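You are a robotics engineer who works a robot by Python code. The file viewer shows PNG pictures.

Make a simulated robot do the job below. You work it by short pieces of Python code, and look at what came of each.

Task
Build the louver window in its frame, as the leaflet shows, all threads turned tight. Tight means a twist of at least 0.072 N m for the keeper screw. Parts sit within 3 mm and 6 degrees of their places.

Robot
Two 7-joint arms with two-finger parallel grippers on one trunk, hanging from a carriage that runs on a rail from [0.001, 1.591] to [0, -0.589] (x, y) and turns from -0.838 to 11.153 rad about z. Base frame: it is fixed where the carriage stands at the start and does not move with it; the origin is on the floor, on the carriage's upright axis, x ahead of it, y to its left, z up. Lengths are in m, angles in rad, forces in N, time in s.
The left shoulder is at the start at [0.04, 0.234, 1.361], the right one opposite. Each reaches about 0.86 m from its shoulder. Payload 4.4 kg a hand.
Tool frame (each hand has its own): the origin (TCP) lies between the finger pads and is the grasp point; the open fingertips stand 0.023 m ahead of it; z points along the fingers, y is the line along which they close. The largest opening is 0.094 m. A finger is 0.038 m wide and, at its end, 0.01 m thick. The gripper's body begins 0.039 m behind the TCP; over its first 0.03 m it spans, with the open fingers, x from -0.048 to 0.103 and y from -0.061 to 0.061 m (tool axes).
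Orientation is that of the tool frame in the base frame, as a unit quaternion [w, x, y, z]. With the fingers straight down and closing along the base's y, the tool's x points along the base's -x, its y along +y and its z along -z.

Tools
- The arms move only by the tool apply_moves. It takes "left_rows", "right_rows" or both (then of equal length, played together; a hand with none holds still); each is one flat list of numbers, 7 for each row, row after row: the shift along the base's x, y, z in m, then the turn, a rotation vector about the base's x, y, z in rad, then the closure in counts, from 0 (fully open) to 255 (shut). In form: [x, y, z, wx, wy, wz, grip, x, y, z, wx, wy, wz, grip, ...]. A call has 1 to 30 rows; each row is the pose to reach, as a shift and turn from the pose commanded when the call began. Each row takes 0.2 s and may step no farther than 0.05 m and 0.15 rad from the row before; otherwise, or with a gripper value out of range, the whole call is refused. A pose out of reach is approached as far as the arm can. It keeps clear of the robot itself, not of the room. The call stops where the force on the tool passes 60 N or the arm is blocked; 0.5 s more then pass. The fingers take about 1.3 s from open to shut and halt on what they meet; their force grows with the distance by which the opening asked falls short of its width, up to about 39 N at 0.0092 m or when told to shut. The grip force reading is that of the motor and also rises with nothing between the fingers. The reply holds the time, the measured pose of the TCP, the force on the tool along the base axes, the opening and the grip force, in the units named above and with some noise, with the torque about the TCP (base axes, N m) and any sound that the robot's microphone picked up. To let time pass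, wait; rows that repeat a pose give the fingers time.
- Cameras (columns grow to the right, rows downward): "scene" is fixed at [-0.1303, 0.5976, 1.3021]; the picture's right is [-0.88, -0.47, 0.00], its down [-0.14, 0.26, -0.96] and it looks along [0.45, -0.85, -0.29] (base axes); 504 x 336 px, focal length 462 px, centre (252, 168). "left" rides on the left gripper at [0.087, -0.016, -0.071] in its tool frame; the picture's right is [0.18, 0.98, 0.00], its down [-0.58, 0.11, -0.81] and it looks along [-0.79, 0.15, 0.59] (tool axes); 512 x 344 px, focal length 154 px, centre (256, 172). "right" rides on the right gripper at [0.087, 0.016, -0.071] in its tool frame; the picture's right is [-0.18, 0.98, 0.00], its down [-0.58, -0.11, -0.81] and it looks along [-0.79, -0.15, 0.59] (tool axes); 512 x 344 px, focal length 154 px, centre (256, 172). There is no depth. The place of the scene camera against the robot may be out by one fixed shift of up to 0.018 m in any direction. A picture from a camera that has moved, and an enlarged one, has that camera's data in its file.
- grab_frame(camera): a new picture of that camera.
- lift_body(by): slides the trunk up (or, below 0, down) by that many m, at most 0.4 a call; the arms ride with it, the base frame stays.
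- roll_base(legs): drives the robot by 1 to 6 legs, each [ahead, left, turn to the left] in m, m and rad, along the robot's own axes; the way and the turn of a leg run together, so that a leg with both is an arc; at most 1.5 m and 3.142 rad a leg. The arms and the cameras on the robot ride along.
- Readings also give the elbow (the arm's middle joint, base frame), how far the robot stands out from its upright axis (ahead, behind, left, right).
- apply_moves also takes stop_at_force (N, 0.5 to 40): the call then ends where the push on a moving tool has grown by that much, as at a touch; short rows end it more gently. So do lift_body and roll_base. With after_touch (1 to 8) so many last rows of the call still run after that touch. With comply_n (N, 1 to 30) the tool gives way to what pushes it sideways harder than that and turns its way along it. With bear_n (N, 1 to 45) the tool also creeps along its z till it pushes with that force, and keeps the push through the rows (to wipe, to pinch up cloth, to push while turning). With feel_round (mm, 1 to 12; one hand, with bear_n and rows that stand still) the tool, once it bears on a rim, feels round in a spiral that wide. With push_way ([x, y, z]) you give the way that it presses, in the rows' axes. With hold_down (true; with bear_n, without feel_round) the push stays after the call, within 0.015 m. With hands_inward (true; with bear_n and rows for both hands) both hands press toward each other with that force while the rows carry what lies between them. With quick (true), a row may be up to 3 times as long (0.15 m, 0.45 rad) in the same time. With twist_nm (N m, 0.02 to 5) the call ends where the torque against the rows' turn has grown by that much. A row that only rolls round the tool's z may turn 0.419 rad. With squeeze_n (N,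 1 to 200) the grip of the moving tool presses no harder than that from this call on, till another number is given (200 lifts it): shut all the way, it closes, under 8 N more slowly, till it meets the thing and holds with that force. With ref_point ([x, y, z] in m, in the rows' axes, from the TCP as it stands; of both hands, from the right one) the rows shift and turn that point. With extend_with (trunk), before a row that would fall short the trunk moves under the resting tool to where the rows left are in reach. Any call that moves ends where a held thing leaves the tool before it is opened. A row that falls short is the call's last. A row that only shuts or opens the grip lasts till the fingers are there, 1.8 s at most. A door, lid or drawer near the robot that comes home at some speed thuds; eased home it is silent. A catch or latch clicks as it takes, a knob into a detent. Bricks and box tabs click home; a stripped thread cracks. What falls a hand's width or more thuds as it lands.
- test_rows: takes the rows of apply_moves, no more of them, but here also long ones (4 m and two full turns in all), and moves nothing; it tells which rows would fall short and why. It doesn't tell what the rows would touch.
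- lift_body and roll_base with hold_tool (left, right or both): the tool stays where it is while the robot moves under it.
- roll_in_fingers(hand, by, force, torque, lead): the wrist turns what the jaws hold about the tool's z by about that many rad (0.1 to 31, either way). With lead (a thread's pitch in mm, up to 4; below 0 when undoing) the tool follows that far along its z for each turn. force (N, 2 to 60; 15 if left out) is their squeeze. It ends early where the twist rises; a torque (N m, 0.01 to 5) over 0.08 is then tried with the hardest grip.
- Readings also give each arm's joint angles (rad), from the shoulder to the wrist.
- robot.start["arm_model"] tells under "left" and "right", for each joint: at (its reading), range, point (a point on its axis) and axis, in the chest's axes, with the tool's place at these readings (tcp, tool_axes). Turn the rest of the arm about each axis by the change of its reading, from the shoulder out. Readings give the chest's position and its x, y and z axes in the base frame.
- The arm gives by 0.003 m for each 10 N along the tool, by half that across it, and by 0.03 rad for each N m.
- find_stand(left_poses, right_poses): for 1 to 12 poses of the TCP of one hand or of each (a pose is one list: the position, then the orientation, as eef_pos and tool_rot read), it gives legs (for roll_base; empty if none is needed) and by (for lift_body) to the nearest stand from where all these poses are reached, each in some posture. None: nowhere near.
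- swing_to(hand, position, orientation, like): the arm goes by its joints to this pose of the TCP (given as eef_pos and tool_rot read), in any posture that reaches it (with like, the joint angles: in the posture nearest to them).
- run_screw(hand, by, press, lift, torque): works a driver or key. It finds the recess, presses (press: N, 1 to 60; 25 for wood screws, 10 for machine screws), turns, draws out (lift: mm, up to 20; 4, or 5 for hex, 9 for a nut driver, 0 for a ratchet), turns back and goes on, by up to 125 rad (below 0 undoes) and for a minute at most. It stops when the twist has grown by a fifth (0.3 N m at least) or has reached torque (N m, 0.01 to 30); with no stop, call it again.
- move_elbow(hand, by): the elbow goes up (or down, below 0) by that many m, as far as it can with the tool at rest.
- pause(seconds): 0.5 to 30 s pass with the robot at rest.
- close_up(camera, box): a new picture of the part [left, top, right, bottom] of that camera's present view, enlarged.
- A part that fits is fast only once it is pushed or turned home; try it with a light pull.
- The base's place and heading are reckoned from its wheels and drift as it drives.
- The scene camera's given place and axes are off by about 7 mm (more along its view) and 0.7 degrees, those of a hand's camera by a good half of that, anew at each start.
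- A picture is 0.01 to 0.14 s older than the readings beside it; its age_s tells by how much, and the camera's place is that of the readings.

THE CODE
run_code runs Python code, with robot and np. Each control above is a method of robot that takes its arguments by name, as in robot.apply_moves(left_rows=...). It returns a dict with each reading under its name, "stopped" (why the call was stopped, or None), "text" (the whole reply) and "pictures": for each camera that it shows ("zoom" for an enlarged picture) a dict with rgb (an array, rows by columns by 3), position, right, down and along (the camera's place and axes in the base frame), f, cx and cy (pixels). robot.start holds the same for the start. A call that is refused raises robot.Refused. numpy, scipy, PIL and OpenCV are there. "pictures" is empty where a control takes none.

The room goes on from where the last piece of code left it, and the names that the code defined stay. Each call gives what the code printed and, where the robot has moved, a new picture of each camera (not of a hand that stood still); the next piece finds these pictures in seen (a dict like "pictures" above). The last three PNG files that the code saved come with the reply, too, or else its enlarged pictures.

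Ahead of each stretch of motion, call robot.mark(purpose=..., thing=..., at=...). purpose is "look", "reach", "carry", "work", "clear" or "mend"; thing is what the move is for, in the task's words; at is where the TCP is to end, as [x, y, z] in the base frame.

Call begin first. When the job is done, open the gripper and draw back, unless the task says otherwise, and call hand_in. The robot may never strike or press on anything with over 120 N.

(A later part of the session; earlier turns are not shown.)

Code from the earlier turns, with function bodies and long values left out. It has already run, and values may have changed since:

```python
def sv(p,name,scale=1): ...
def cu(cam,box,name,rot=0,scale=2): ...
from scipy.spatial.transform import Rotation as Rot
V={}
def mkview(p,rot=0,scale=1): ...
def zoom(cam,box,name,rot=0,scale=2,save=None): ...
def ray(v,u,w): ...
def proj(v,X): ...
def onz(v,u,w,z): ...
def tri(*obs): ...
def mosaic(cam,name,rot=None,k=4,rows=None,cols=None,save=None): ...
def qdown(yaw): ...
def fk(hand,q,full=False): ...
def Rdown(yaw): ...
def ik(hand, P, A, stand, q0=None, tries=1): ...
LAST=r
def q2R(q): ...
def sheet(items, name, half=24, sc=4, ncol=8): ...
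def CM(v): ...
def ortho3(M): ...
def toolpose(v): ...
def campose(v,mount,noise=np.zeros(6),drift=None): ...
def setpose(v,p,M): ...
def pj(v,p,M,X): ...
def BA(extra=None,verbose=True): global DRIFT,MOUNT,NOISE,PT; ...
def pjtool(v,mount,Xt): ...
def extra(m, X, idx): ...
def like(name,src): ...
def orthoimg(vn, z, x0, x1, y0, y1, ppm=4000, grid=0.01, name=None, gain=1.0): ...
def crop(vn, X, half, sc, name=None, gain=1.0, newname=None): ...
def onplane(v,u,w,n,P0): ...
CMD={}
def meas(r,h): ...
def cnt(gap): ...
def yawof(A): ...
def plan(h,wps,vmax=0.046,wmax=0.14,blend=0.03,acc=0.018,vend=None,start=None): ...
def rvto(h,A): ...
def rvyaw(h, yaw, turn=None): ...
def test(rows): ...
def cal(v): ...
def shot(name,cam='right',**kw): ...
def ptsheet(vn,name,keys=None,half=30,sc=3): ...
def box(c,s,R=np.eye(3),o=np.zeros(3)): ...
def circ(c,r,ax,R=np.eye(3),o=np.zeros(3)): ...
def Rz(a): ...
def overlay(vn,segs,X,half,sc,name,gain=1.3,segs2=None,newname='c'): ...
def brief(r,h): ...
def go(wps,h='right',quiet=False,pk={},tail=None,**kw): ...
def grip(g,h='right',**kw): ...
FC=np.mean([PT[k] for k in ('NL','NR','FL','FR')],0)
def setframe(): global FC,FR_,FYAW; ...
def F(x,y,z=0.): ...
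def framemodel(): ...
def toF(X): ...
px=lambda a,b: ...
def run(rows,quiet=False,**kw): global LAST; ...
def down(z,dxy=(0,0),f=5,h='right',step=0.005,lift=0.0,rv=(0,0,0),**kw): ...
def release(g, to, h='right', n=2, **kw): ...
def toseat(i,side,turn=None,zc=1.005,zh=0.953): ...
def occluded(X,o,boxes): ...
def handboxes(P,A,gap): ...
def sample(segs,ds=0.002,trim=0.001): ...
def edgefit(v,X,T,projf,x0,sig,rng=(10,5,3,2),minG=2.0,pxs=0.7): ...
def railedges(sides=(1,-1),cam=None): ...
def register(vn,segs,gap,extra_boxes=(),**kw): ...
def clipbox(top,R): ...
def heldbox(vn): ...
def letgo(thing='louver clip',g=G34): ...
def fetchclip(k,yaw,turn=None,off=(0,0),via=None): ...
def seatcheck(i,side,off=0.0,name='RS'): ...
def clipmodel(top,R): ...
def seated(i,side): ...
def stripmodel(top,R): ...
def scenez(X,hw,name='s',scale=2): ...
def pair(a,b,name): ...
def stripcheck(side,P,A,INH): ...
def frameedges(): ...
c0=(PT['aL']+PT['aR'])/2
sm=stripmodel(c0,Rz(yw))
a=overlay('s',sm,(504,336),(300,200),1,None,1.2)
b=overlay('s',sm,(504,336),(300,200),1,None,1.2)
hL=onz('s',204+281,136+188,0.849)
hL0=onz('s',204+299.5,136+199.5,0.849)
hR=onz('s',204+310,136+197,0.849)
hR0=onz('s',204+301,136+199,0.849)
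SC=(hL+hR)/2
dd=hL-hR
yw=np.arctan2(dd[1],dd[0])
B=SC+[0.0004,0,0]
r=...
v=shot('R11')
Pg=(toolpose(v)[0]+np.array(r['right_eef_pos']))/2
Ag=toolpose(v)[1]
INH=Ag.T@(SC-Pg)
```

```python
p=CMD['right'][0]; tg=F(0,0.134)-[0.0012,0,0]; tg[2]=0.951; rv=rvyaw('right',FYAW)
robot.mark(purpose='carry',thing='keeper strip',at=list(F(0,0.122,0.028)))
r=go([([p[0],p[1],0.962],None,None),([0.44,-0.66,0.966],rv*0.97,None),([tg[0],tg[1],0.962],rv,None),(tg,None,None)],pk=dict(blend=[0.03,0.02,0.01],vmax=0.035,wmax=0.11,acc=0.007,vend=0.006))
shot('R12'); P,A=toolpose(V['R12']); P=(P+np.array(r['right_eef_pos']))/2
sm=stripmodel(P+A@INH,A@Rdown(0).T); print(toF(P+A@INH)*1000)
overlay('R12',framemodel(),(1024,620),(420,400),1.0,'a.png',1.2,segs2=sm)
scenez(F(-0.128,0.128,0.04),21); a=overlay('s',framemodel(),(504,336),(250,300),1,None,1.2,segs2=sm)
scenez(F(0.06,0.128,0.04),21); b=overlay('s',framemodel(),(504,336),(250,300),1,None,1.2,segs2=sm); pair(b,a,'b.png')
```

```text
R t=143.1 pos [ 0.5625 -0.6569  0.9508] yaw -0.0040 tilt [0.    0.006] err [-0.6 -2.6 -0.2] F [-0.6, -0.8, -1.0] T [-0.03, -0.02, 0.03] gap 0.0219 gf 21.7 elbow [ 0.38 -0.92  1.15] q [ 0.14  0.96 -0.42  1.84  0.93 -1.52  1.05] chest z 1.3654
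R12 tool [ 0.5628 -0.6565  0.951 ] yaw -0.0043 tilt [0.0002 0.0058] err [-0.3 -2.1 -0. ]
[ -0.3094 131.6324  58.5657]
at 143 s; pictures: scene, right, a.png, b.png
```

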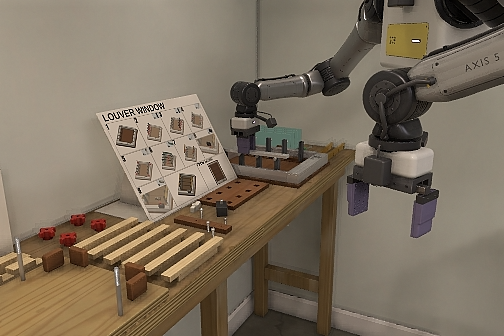

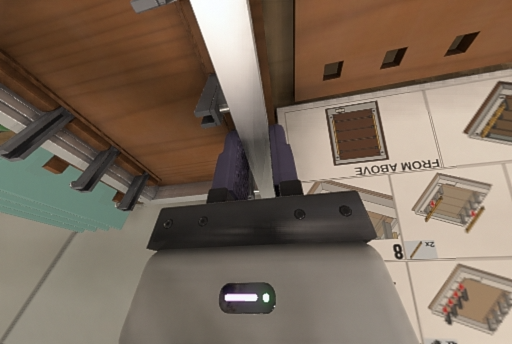

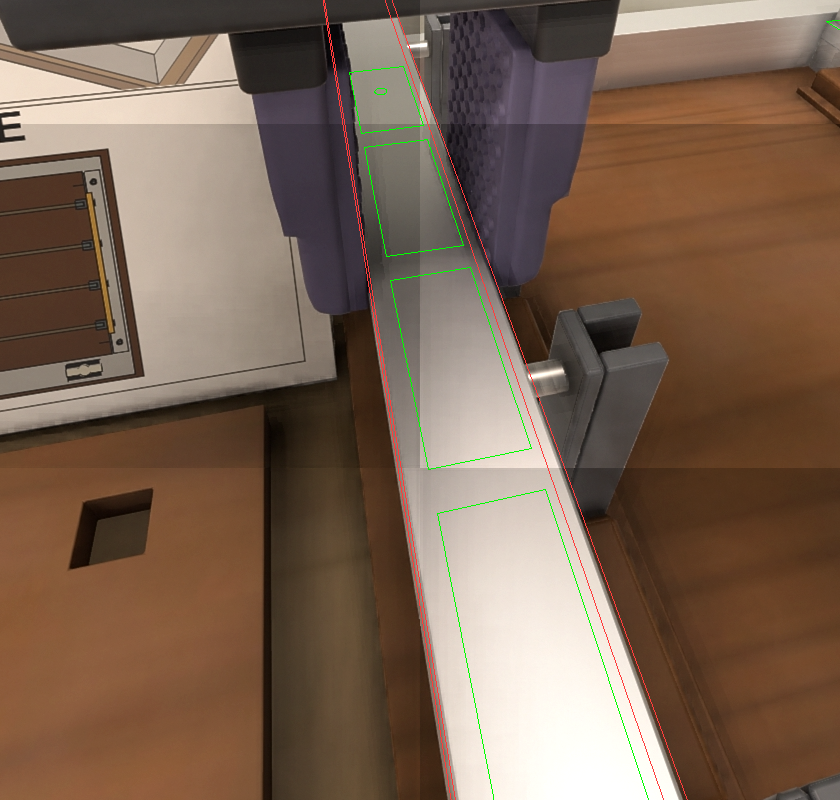

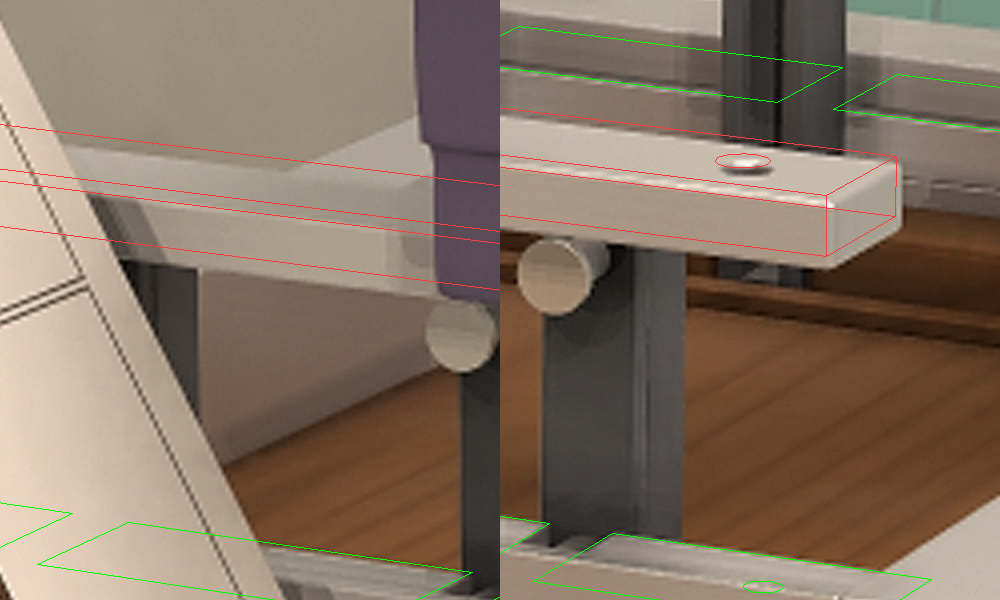

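```python
p=CMD['right'][0]; x=p[0]+0.0006; y=p[1]+0.0026
r=go([([x,y,0.949],[0,-0.013,0],None),([x,y,0.917],None,None),([x,p[1]-0.0090,0.915],None,None),([x,p[1]-0.0090,0.9097],None,None)],pk=dict(blend=0.003,vmax=0.012,acc=0.004),stop_at_force=6)
shot('R12'); P,A=toolpose(V['R12']); P=(P+np.array(r['right_eef_pos']))/2
INH2=INH+[0.0005,0,0.0019]; A2=Rot.from_rotvec([0,0.009,0]).as_matrix()@A
stripcheck(1,P,A2,INH2)
```

```text
R t=145.6 pos [ 0.5637 -0.6648  0.9104] yaw -0.0040 tilt [ 0.002 -0.008] err [ 0.  -1.5  0.7] F [0.7, -0.1, -1.3] T [-0.03, 0.01, -0.04] gap 0.0219 gf 21.9 elbow [ 0.37 -0.92  1.14] q [ 0.11  0.93 -0.44  1.75  0.88 -1.43  1.  ] chest z 1.3654
R12 tool [ 0.564  -0.6646  0.9101] yaw -0.0039 tilt [ 0.002  -0.0074] err [ 0.3 -1.3  0.4]
model middle in frame [  0.4477 123.6465  16.0287]
at 146 s; pictures: scene, right, b.png, a.png
```

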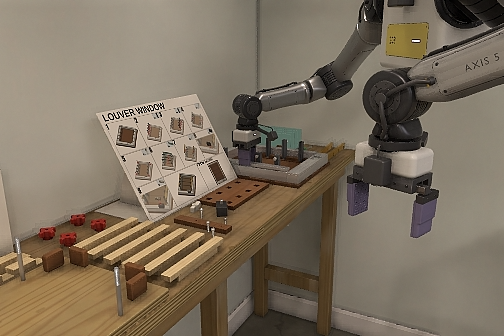

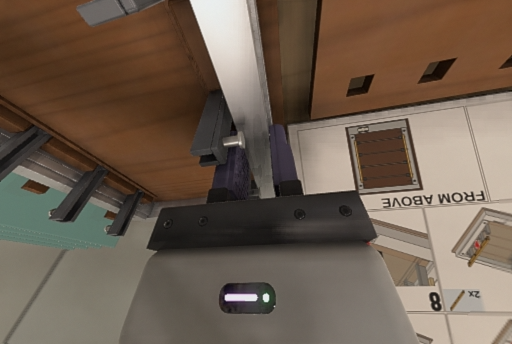

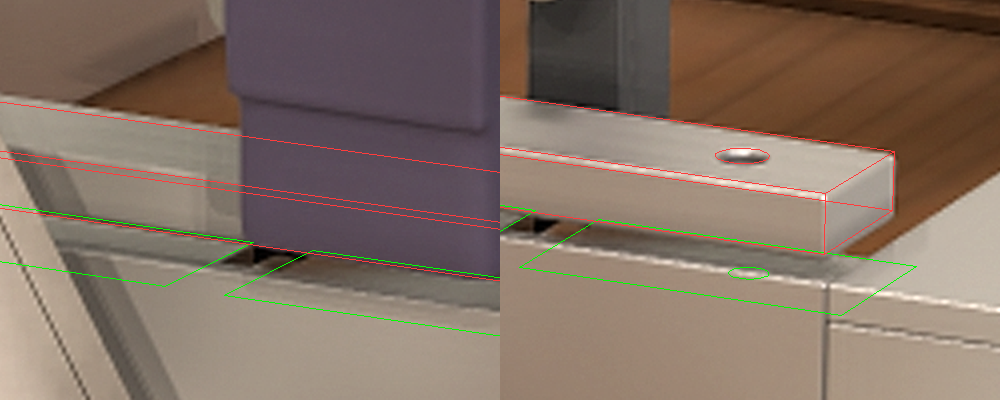

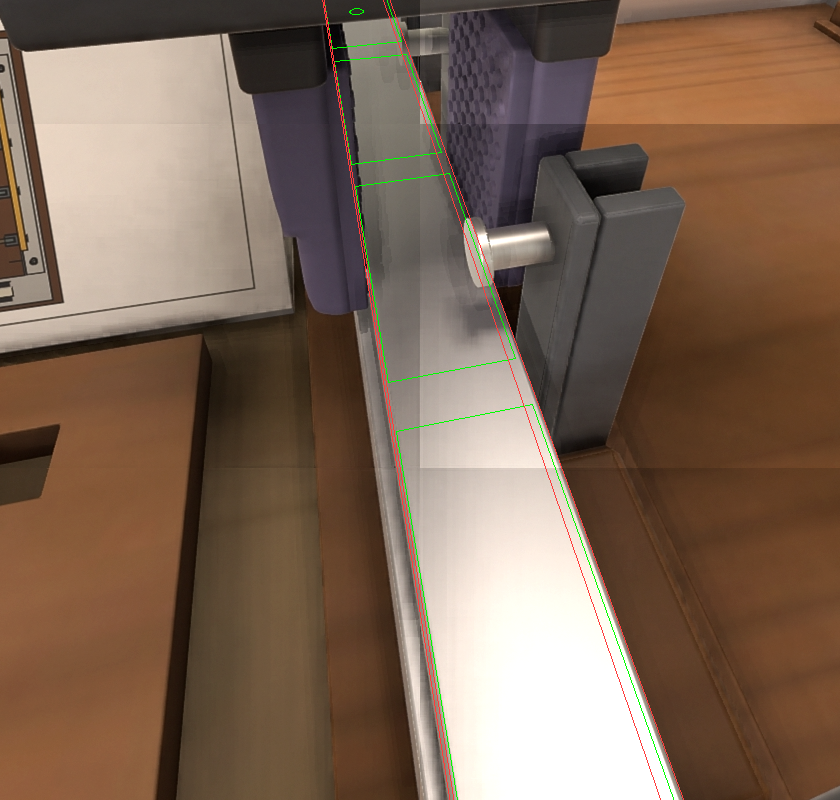

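```python
ys=[toF(onz('R12',604+u,220+w,FC[2]+0.005))[1] for u,w in ((356,330),(385,560),(418,798))]; print(ys)
Praw,_=toolpose(V['R12']); ytrue=toF(Praw)[1]+(0.1374-np.mean(ys)); print('strip y',ytrue)
r=down(0.9010,(-0.0002,float(np.clip(0.1219-ytrue,-0.003,0))*0.85),step=0.002,f=5,rv=(0,0.002,0))
shot('R12'); P,A=toolpose(V['R12']); P=(P+np.array(r['right_eef_pos']))/2; A2=Rot.from_rotvec([0,0.006,0]).as_matrix()@A
stripcheck(1,P,A2,INH2)
```

```text
[np.float64(0.13808017276926948), np.float64(0.1382333775467583), np.float64(0.13800226983062075)]
strip y 0.12300799981921659
R t=147.1 pos [ 0.5638 -0.6677  0.9069] yaw -0.0040 tilt [0. 0.] err [ 0.3 -3.4 -0. ] F [0.1, -0.8, -0.8] T [0.01, -0.02, 0.05] gap 0.0219 gf 21.7 elbow [ 0.37 -0.92  1.14] q [ 0.1   0.93 -0.44  1.74  0.88 -1.43  1.  ] chest z 1.3653
   > stopped in row 5 (right hand): the force on the tool changed by as much as was asked; the commanded pose now lies on the row's line, as far along as the tool got
R12 tool [ 0.5633 -0.6668  0.9073] yaw -0.0017 tilt [ 0.003  -0.0017] err [-0.2 -2.6  0.4]
model middle in frame [  0.1254 121.0966  12.8717]
at 147 s; pictures: scene, right, b.png, a.png
```

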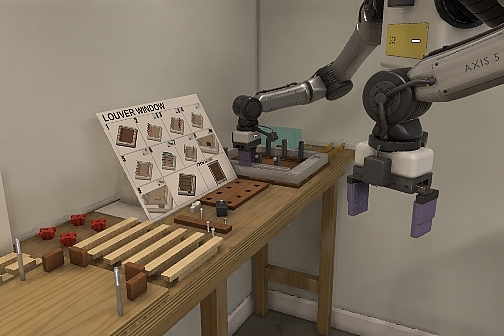

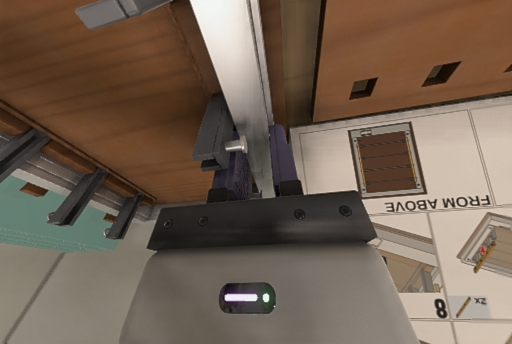

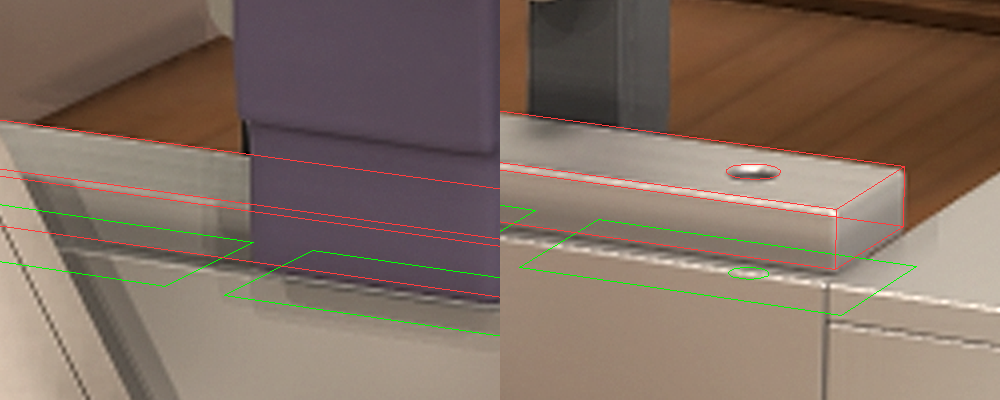

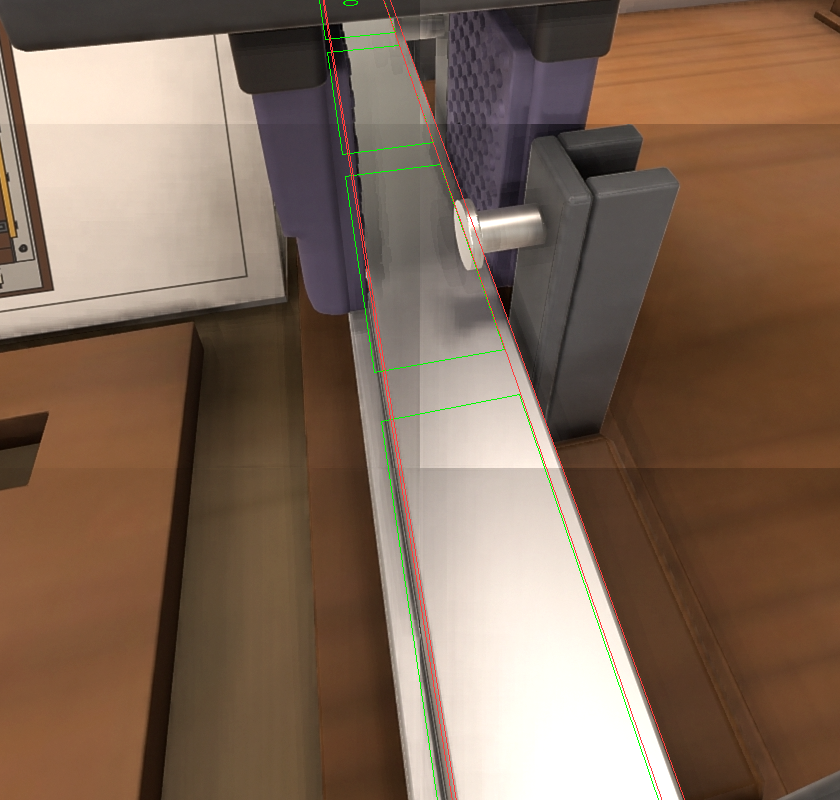

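```python
for u,w in ((826,497),(1648,373)): print('R4 seam',toF(onz('R4',u,w,FC[2]+0.005))*1000)
a=orthoimg('R4',FC[2]+0.005,0.40,0.45,-0.70,-0.64,10000,grid=0.005,gain=1.2); b=orthoimg('R7',FC[2]+0.005,0.68,0.73,-0.70,-0.64,10000,grid=0.005,gain=1.2); pair(a,b,'a.png')
print(F(-0.1445,0.122),F(0.1445,0.122))
scenez(F(-0.14,0.122,0.008),9); overlay('s',stripmodel(P+A2@INH2,A2@Rdown(0).T),(504,336),(500,330),1,'b.png',1.2)
```

```text
R4 seam [-145.468   137.0831    5.    ]
R4 seam [145.102  137.1267   5.    ]
[ 0.4198 -0.6659  0.8766] [ 0.7088 -0.6667  0.8766]
at 147 s; pictures: a.png, b.png
```

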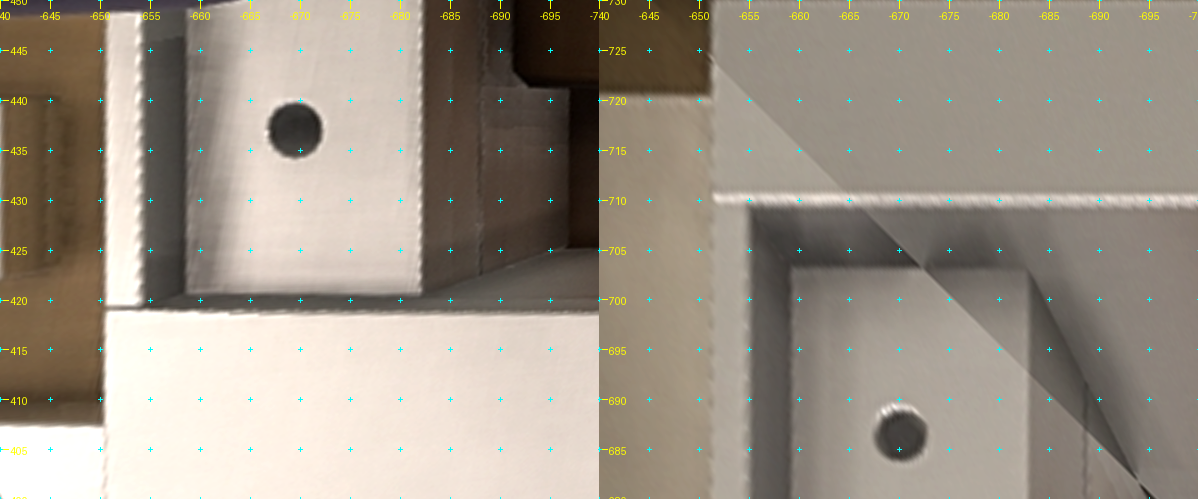

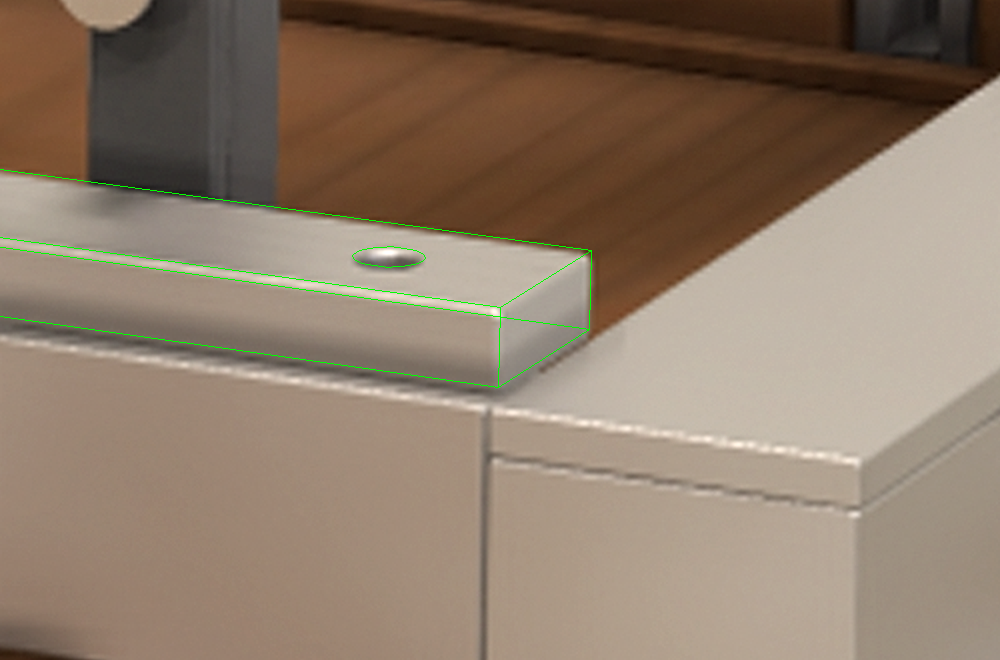

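```python
r=down(0.9020,(-0.0007,0.0008),step=0.0015,f=5,lift=0.0004)
shot('R12'); P,A=toolpose(V['R12']); P=(P+np.array(r['right_eef_pos']))/2; A2=Rot.from_rotvec([0,0.006,0]).as_matrix()@A
print(toF(P+A2@INH2)*1000)
overlay('R12',framemodel(),(1024,620),(300,400),1.0,'a.png',1.2,segs2=stripmodel(P+A2@INH2,A2@Rdown(0).T))
scenez(F(-0.14,0.122,0.008),9); overlay('s',framemodel(),(504,336),(500,330),1,'b.png',1.2)
```

```text
R t=148.7 pos [ 0.5633 -0.6663  0.9063] yaw -0.0020 tilt [-0.004 -0.012] err [-0.2 -2.  -0.6] F [1.2, -2.4, 0.3] T [-0.07, 0.08, 0.05] gap 0.0219 gf 21.8 elbow [ 0.37 -0.92  1.13] q [ 0.1   0.93 -0.45  1.75  0.87 -1.42  1.  ] chest z 1.3653
   > stopped in row 5 (right hand): the force on the tool changed by as much as was asked; the commanded pose now lies on the row's line, as far along as the tool got
R12 tool [ 0.5625 -0.6653  0.9055] yaw -0.0006 tilt [-0.0051 -0.0103] err [-1.  -1.1 -1.4]
[ -0.3653 122.4167  11.67  ]
at 149 s; pictures: scene, a.png, b.png
```

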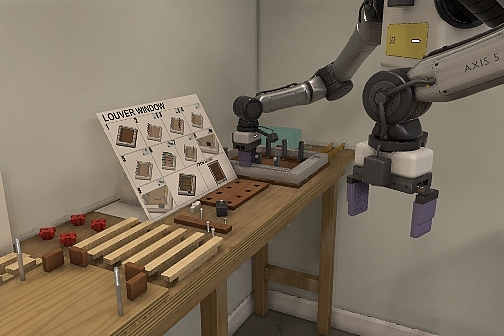

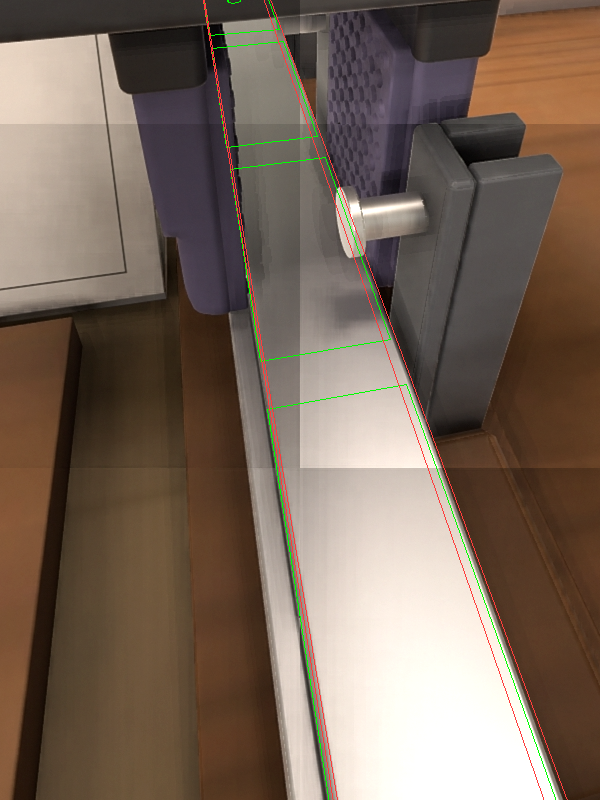

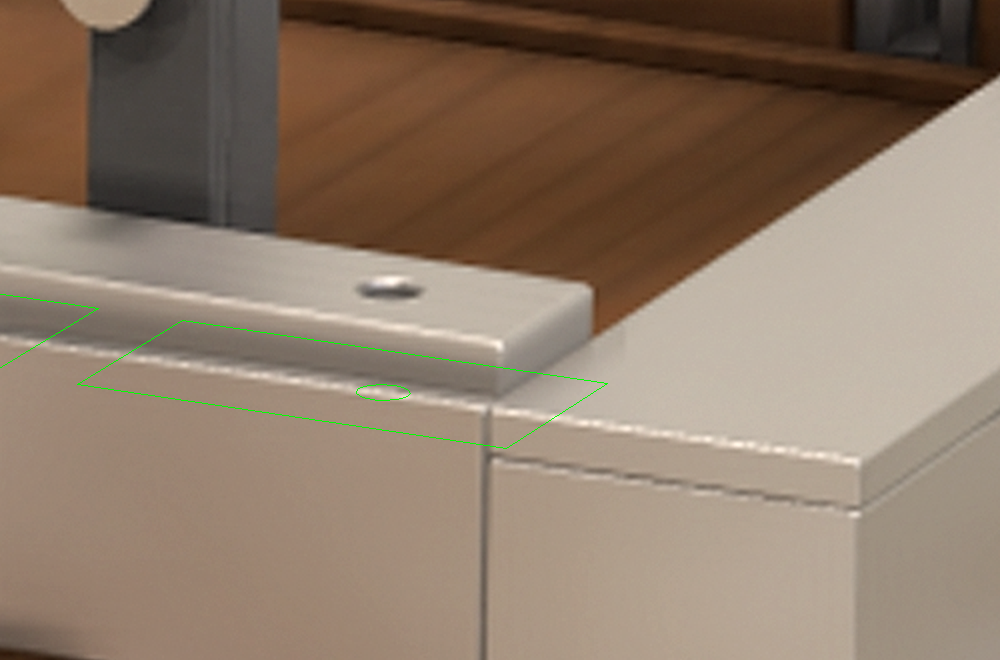

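```python
scenez(F(-0.125,0.13,0.008),9,'sa'); scenez(F(0.04,0.13,0.008),9,'sb')
lines=[np.array([F(-0.145,0.1328,z),F(0.145,0.1328,z)]) for z in (0.008,0.010,0.012,0.014)]; lip=[np.array([F(-0.145,0.1374,0.005),F(0.145,0.1374,0.005)])]
a=overlay('sa',lines,(504,336),(250,150),1,None,1.2,segs2=lip); b=overlay('sb',lines,(504,336),(250,150),1,None,1.2,segs2=lip); pair(b,a,'a.png')
```

```text
at 149 s; pictures: a.png
```

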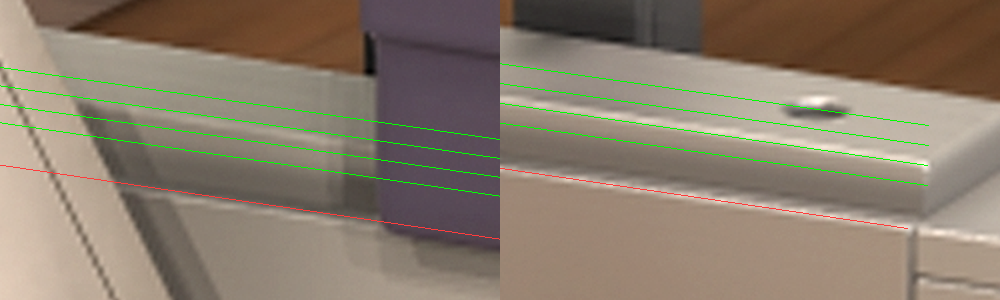

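```python
r=run({'right':np.array([[0,-0.0002,0.0001,0.001,0.005,-0.0005,255],[0,-0.0003,0.0001,0.003,0.010,-0.001,255],[0,-0.0003,0.0001,0.003,0.010,-0.001,255],[0,-0.0003,0.0001,0.003,0.010,-0.001,255]])})
scenez(F(-0.125,0.13,0.008),9,'sa'); scenez(F(0.04,0.13,0.008),9,'sb')
a=overlay('sa',lines,(504,336),(250,150),1,None,1.2,segs2=lip); b=overlay('sb',lines,(504,336),(250,150),1,None,1.2,segs2=lip); pair(b,a,'a.png')
```

```text
R t=149.6 pos [ 0.5635 -0.6664  0.906 ] yaw -0.0000 tilt [ 0.    -0.004] err [ 0.  -1.8 -1. ] F [0.3, -2.7, -0.8] T [-0.1, -0.1, 0.3] gap 0.0219 gf 22.0 elbow [ 0.37 -0.92  1.13] q [ 0.1   0.93 -0.45  1.74  0.88 -1.42  1.  ] chest z 1.3654
   > left_mean force: [0.08, -0.2, 0.47]
   > right_mean force: [1.18, -2.15, -0.73]
at 150 s; pictures: scene, a.png
```

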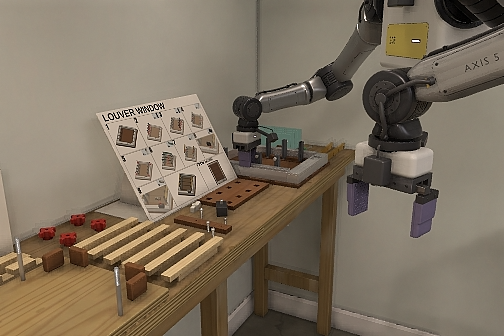

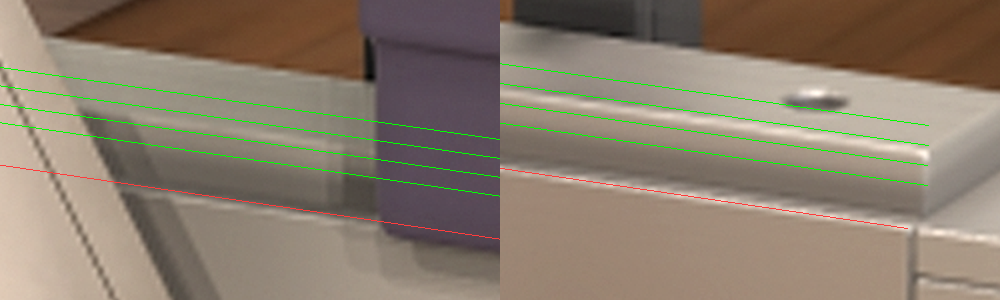

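```python
letgo('keeper strip',cnt(0.029)); brief(LAST,'right')
scenez(F(-0.125,0.13,0.008),9,'sa'); scenez(F(0.04,0.13,0.008),9,'sb')
a=overlay('sa',lines,(504,336),(250,150),1,None,1.2,segs2=lip); b=overlay('sb',lines,(504,336),(250,150),1,None,1.2,segs2=lip); pair(b,a,'a.png')
# the screws, from the stored close pictures
crop('R3',PT['s4']-[0,0,0.012],(60,80),5,'b.png',1.2,'c1'); scenez(PT['s2']-[0,0,0.012],12,'sc'); V['sc']['im'].save('c.png')
```

```text
R t=150.6 pos [ 0.5628 -0.6654  0.9053] yaw -0.0000 tilt [ 0.002 -0.004] err [-0.7 -0.8 -1.7] F [-0.1, -1.2, -0.1] T [-0.04, 0.0, -0.01] gap 0.0285 gf 0.1 elbow [ 0.37 -0.92  1.13] q [ 0.11  0.93 -0.45  1.74  0.88 -1.42  1.  ] chest z 1.3654
   > left_mean force: [0.15, -0.43, -0.05]
   > right_mean force: [0.63, -0.88, -0.42]
at 151 s; pictures: scene, right, a.png, b.png, c.png
```

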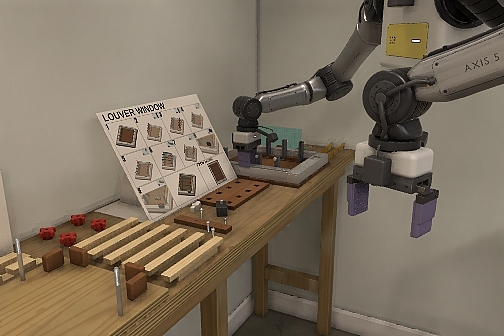

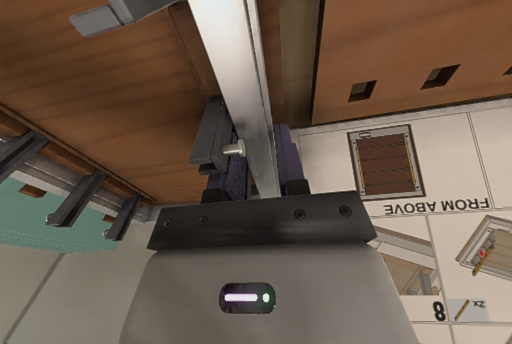

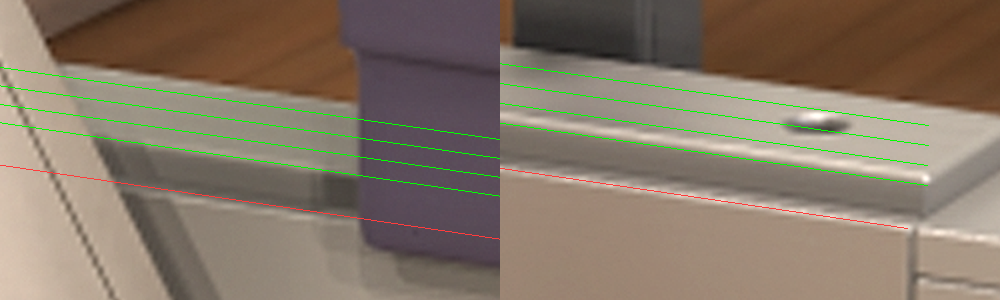

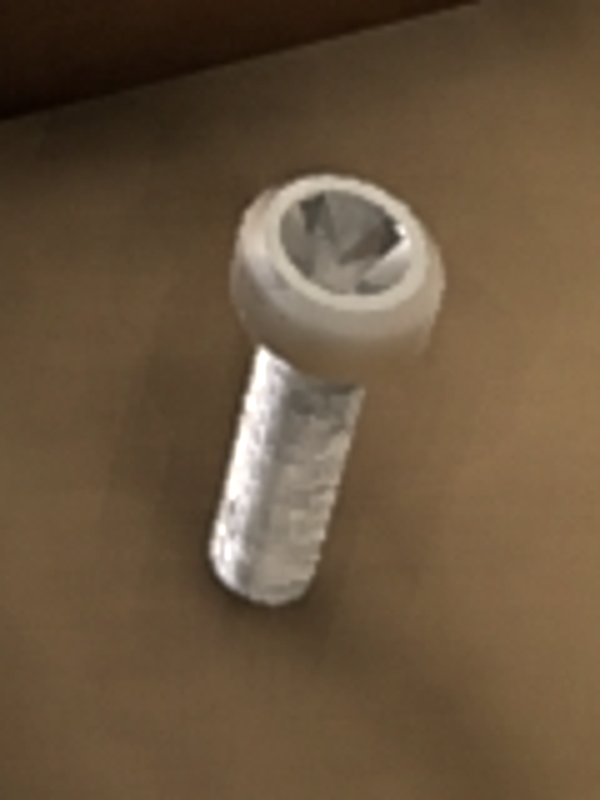

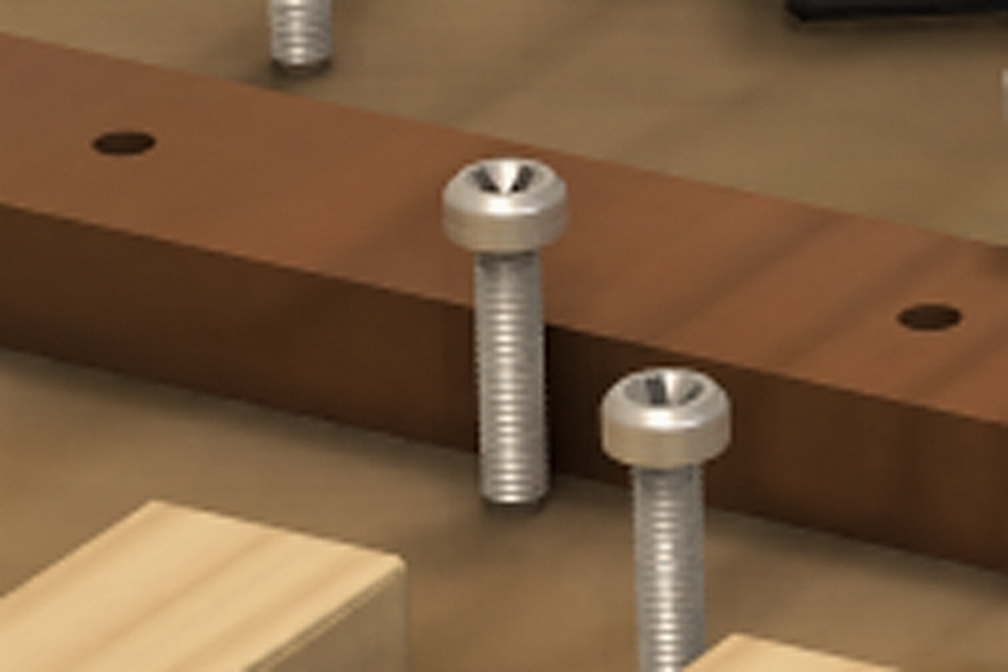

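```python
print({k:PT[k] for k in ('s1','s2','s3','s4')})
ZH=0.8653
def screwmodel(top,R=np.eye(3)):
    o=np.array(top,float); s=circ([0,0,0],0.0033,2,R,o)+circ([0,0,-0.0012],0.0045,2,R,o)+circ([0,0,-0.004],0.0045,2,R,o)+circ([0,0,-0.024],0.0023,2,R,o)
    return s+[np.array([o,o+R@np.array([0,0,-0.024])])]
G19=cnt(0.019)
p=CMD['right'][0]; B=PT['s1'].copy(); B[2]=ZH+0.023+0.005
robot.mark(purpose='reach',thing='keeper screw',at=[B[0],B[1],ZH+0.013])
r=go([([p[0],p[1],0.972],rvyaw('right',0),None),([0.47,-0.55,0.97],None,G19),([B[0],B[1],0.95],None,None),(B,None,None)],pk=dict(blend=[0.015,0.05,0.03],vend=0.007))
def screwlook(X,name='RS'):
    shot(name,rows=[1],cols=[1,2]); P,A=toolpose(V[name])
    a=overlay(name,screwmodel(X),X-[0,0,0.008],(80,70),4,None,1.3,segs2=[np.array([P+A@[0,0,0.0],P+A@[0,0,0.06]])],newname='ca')
    scenez(X-[0,0,0.005],10.5,'sc'); b=overlay('sc',screwmodel(X),(504,336),(250,280),1,None,1.2,newname='cb'); pair(a,b,'a.png'); return P,A
P,A=screwlook(PT['s1'])
```

```text
{'s1': array([ 0.4145, -0.2218,  0.8652]), 's2': array([ 0.4455, -0.2484,  0.8652]), 's3': array([ 0.4199, -0.2863,  0.8653]), 's4': array([ 0.506 , -0.3119,  0.8653])}
R t=154.6 pos [ 0.4132 -0.2204  0.8909] yaw -0.0040 tilt [ 0.004 -0.   ] err [-1.3  1.4 -2.4] F [0.0, 0.7, -0.2] T [0.01, 0.03, -0.01] gap 0.0196 gf 0.2 elbow [ 0.34 -0.54  1.07] q [ 0.64 -0.04 -0.89  1.11  0.46 -1.58  1.39] chest z 1.3658
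RS tool [ 0.4133 -0.2211  0.891 ] yaw -0.0035 tilt [0.003  0.0005] err [-1.2  0.7 -2.3]
at 155 s; pictures: scene, right, a.png
```

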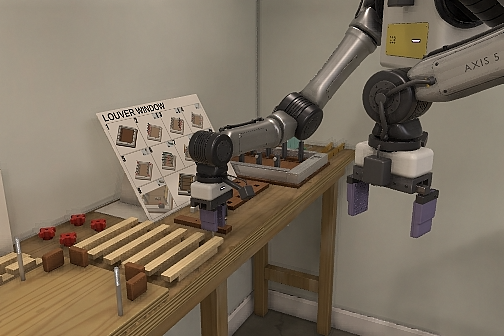

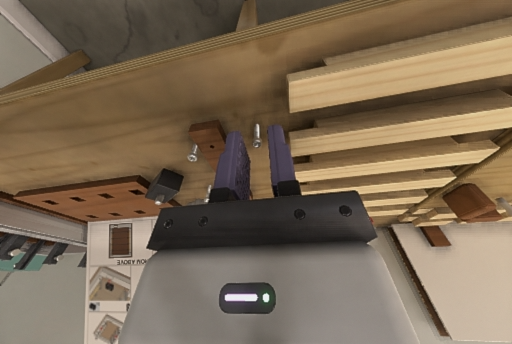

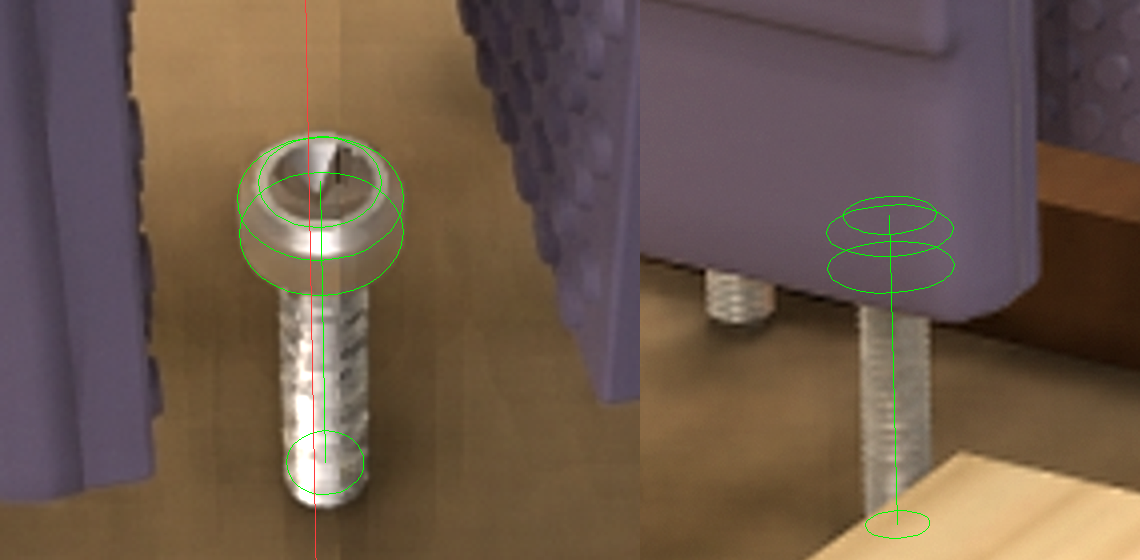

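```python
p=CMD['right'][0]
r=go([(p+[0.0010,-0.0005,-0.0135],None,None)],pk=dict(acc=0.004),tail=255,squeeze_n=15)
shot('RS',rows=[1],cols=[1,2]); P,A=toolpose(V['RS']); P=(P+np.array(r['right_eef_pos']))/2; print('head in hand',A.T@(PT['s1']-P)*1000)
overlay('RS',screwmodel(PT['s1']),PT['s1']-[0,0,0.008],(80,80),4,'a.png',1.5,segs2=[np.array([P+A@[0,0,0.0],P+A@[0,0,0.06]])])
```

```text
R t=156.8 pos [ 0.4149 -0.2218  0.8777] yaw -0.0020 tilt [ 0.004 -0.   ] err [-0.6  0.5 -2.1] F [0.3, 0.4, -0.7] T [0.0, -0.02, -0.02] gap 0.0081 gf 26.1 elbow [ 0.34 -0.54  1.07] q [ 0.64 -0.05 -0.89  1.07  0.46 -1.54  1.38] chest z 1.3658
RS tool [ 0.4158 -0.2223  0.8772] yaw -0.0032 tilt [0.0028 0.0013] err [ 0.2  0.1 -2.6]
head in hand [ 0.7625  0.1638 12.2498]
at 157 s; pictures: scene, right, a.png
```

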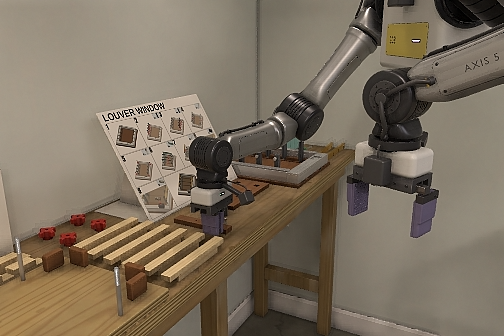

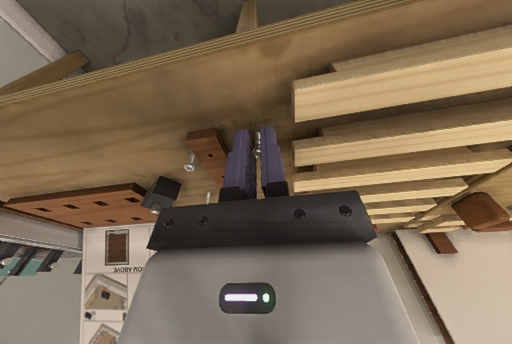

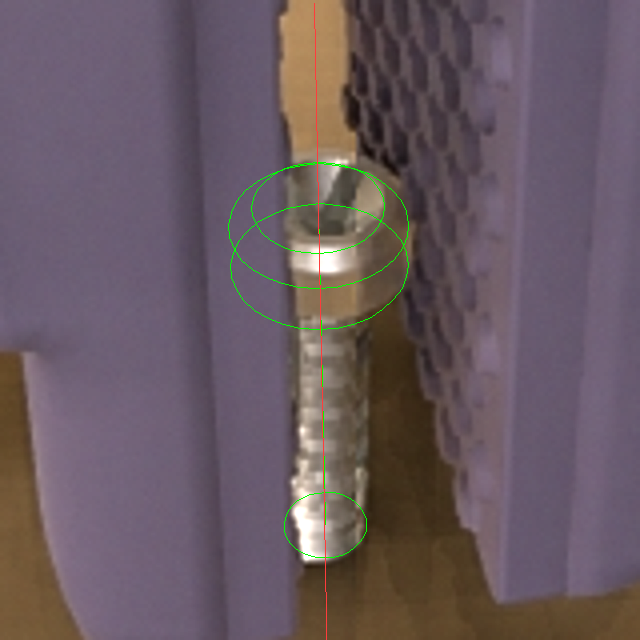

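```python
ZS=FC[2]+0.0083
HOLE={'NL':F(-0.128,0.122,0.0083),'NR':F(-0.128,-0.122,0.0083),'FL':F(0.128,0.122,0.0083),'FR':F(0.128,-0.122,0.0083)}
SIN=np.array([0.0006,0,0.0122])
p=CMD['right'][0]; H=HOLE['NL']; tg=H+[0.0003,0,0.0035+0.0245+0.0122]
robot.mark(purpose='carry',thing='keeper screw',at=list(H+[0,0,0.027]))
r=go([([p[0],p[1],0.95],None,None),([tg[0],tg[1],0.955],rvyaw('right',0.4),None),(tg,None,None)],pk=dict(blend=0.025,vend=0.005))
def holelook(k,SIN,Rs=None,scene=True):
    v=cal(zoom('right',[235,100,277,156],'RS',180,1)); v['tiled']=False; P,A=toolpose(v); H=HOLE[k]
    Rs=(A@Rdown(0).T if Rs is None else A@Rs); top=P+A@SIN; sm=screwmodel(top,Rs); hm=circ(H,0.0035,2)
    print('tool',P,'tip-hole (raw) mm',((top+Rs@[0,0,-0.0245]-H)*1000).round(2))
    a=overlay('RS',hm,H+[0,0,0.008],(90,120),3,None,1.3,segs2=sm,newname='ca')
    if scene:
        scenez(H+[0,0,0.008],10.5,'sc'); b=overlay('sc',hm,(504,336),(200,250),1,None,1.2,segs2=sm,newname='cb'); pair(a,b,'a.png')
    else: a.save('a.png')
    return P,A
P,A=holelook('NL',SIN)
```

```text
R t=160.7 pos [ 0.4365 -0.6666  0.9216] yaw 0.3968 tilt [-0.0024  0.0016] err [-0.1 -0.7 -3.5] F [0.3, 0.2, 0.2] T [0.0, 0.01, -0.07] gap 0.0081 gf 25.7 elbow [ 0.36 -0.97  1.18] q [-0.04  1.11 -0.63  2.14  0.8  -1.34  1.  ] chest z 1.3656
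tool [ 0.435  -0.666   0.9211] tip-hole (raw) mm [-1.78 -0.42 -0.51]
at 161 s; pictures: scene, right, a.png
```

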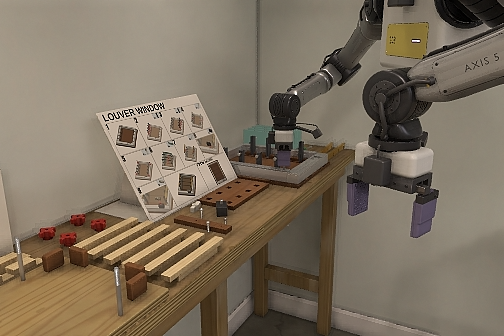

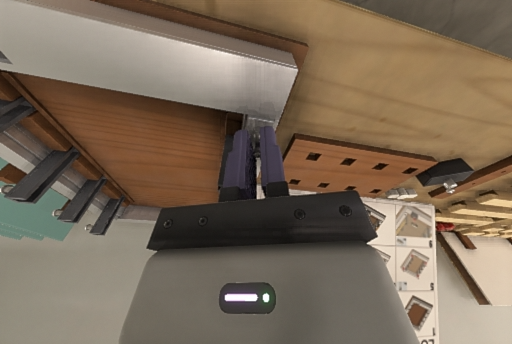

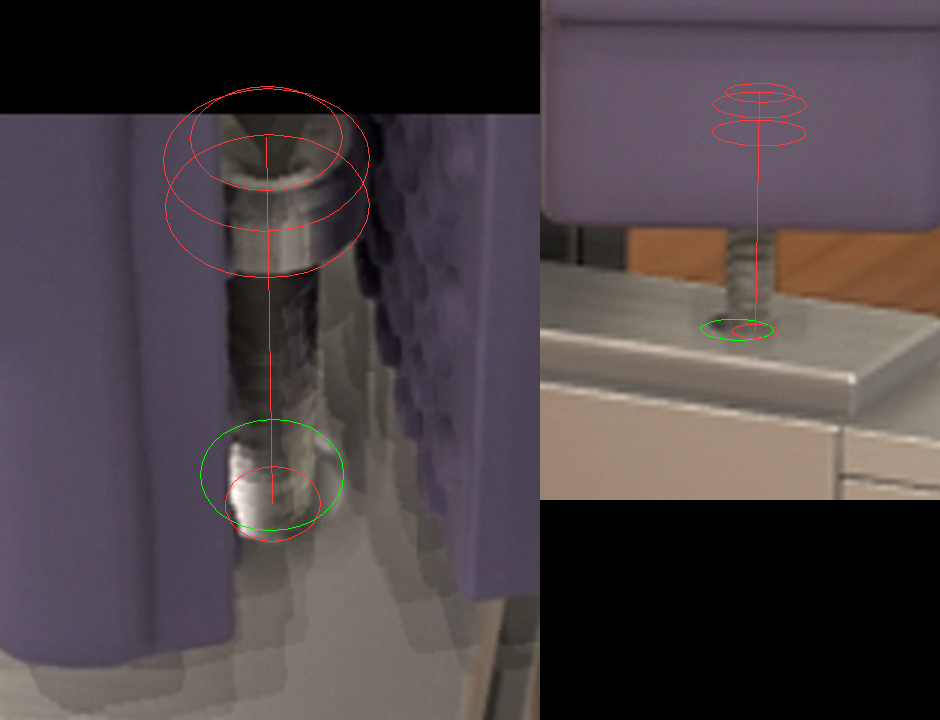

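```python
CMD['right']=(CMD['right'][0]+[0,0,-0.003],CMD['right'][1])
r=down(0.9085,(0.0007,0.0003),step=0.002,f=3,lift=0.0003)
P,A=holelook('NL',SIN)
```

```text
R t=162.6 pos [ 0.4357 -0.6662  0.9098] yaw 0.3968 tilt [-0.0024  0.0016] err [-1.6 -0.6  1.3] F [0.8, 0.0, 0.2] T [-0.03, -0.01, 0.01] gap 0.0081 gf 26.1 elbow [ 0.35 -0.97  1.17] q [-0.04  1.09 -0.64  2.1   0.78 -1.32  0.98] chest z 1.3656
tool [ 0.4359 -0.6659  0.9094] tip-hole (raw) mm [ -0.96  -0.28 -12.23]
at 163 s; pictures: scene, right, a.png
```

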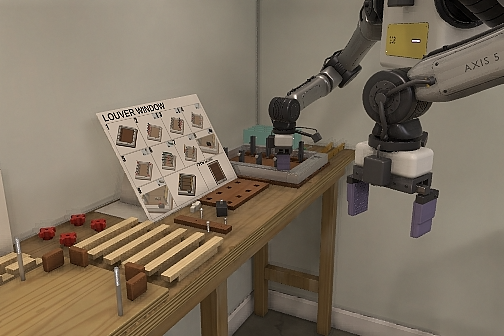

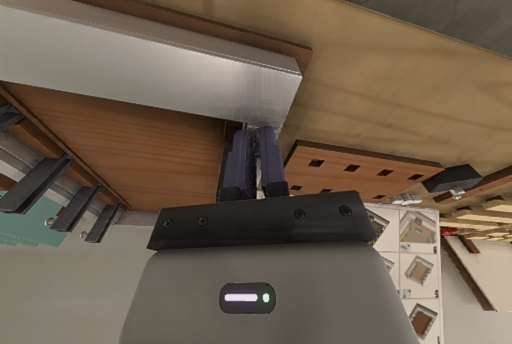

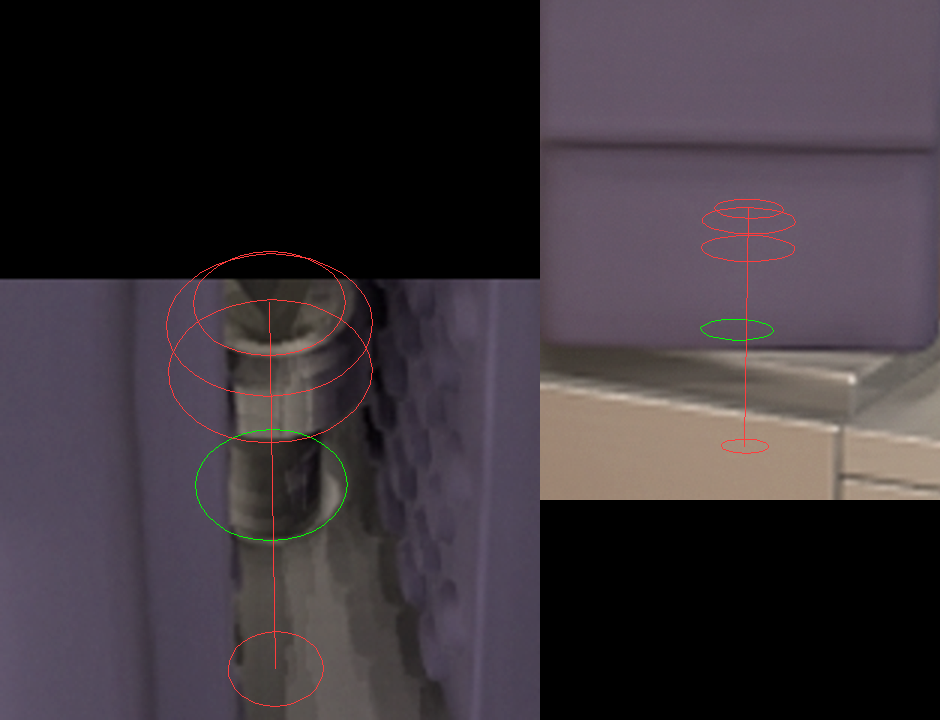

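```python
G15=cnt(0.015)
rows=np.array([[0,0,0,0,0,-0.14,255],[0,0,0,0,0,-0.28,255],[0,0,0,0,0,-0.40,255],[0,0,0,0,0,-0.40,G15]],float)
r=run({'right':rows})
def tohover(k,yaw=0.0,tilt=None,via=None):
    p=CMD['right'][0]; B=PT[k].copy(); B[2]=ZH+0.023+0.006
    robot.mark(purpose='reach',thing='keeper screw',at=[B[0],B[1],ZH+0.013])
    wps=[([p[0],p[1],0.965],None,None)]+([(via,None,None)] if via is not None else [])
    return go(wps+[([B[0],B[1],0.955],rvyaw('right',yaw),G19),(B,None,None)],pk=dict(blend=0.02,vend=0.007))
robot.mark(purpose='clear',thing='keeper screw',at=[0.436,-0.666,0.965])
r=tohover('s2'); P,A=screwlook(PT['s2'])
scenez(HOLE['NL']+[0,0,0.004],10.5,'sc'); overlay('sc',screwmodel(HOLE['NL']+[0,0,0.010]),(504,336),(200,150),1.5,'b.png',1.2)
```

```text
R t=163.7 pos [ 0.4356 -0.6662  0.9082] yaw -0.0020 tilt [-0.002  0.   ] err [-1.7 -0.6 -0.3] F [0.6, -0.8, 1.0] T [-0.06, -0.01, -0.02] gap 0.015 gf 0.2 elbow [ 0.34 -0.97  1.16] q [-0.1   1.04 -0.55  2.1   0.77 -1.36  1.34] chest z 1.3656
R t=167.2 pos [ 0.4438 -0.2494  0.8959] yaw -0.0020 tilt [-0.002  0.   ] err [-1.7 -1.   1.6] F [-1.3, -0.4, -0.3] T [0.0, 0.0, -0.02] gap 0.019 gf 0.0 elbow [ 0.36 -0.56  1.08] q [ 0.66  0.04 -0.91  1.16  0.53 -1.58  1.37] chest z 1.3653
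RS tool [ 0.4447 -0.2497  0.8946] yaw -0.0027 tilt [-0.0026 -0.0027] err [-0.8 -1.3  0.3]
at 167 s; pictures: scene, right, a.png, b.png
```

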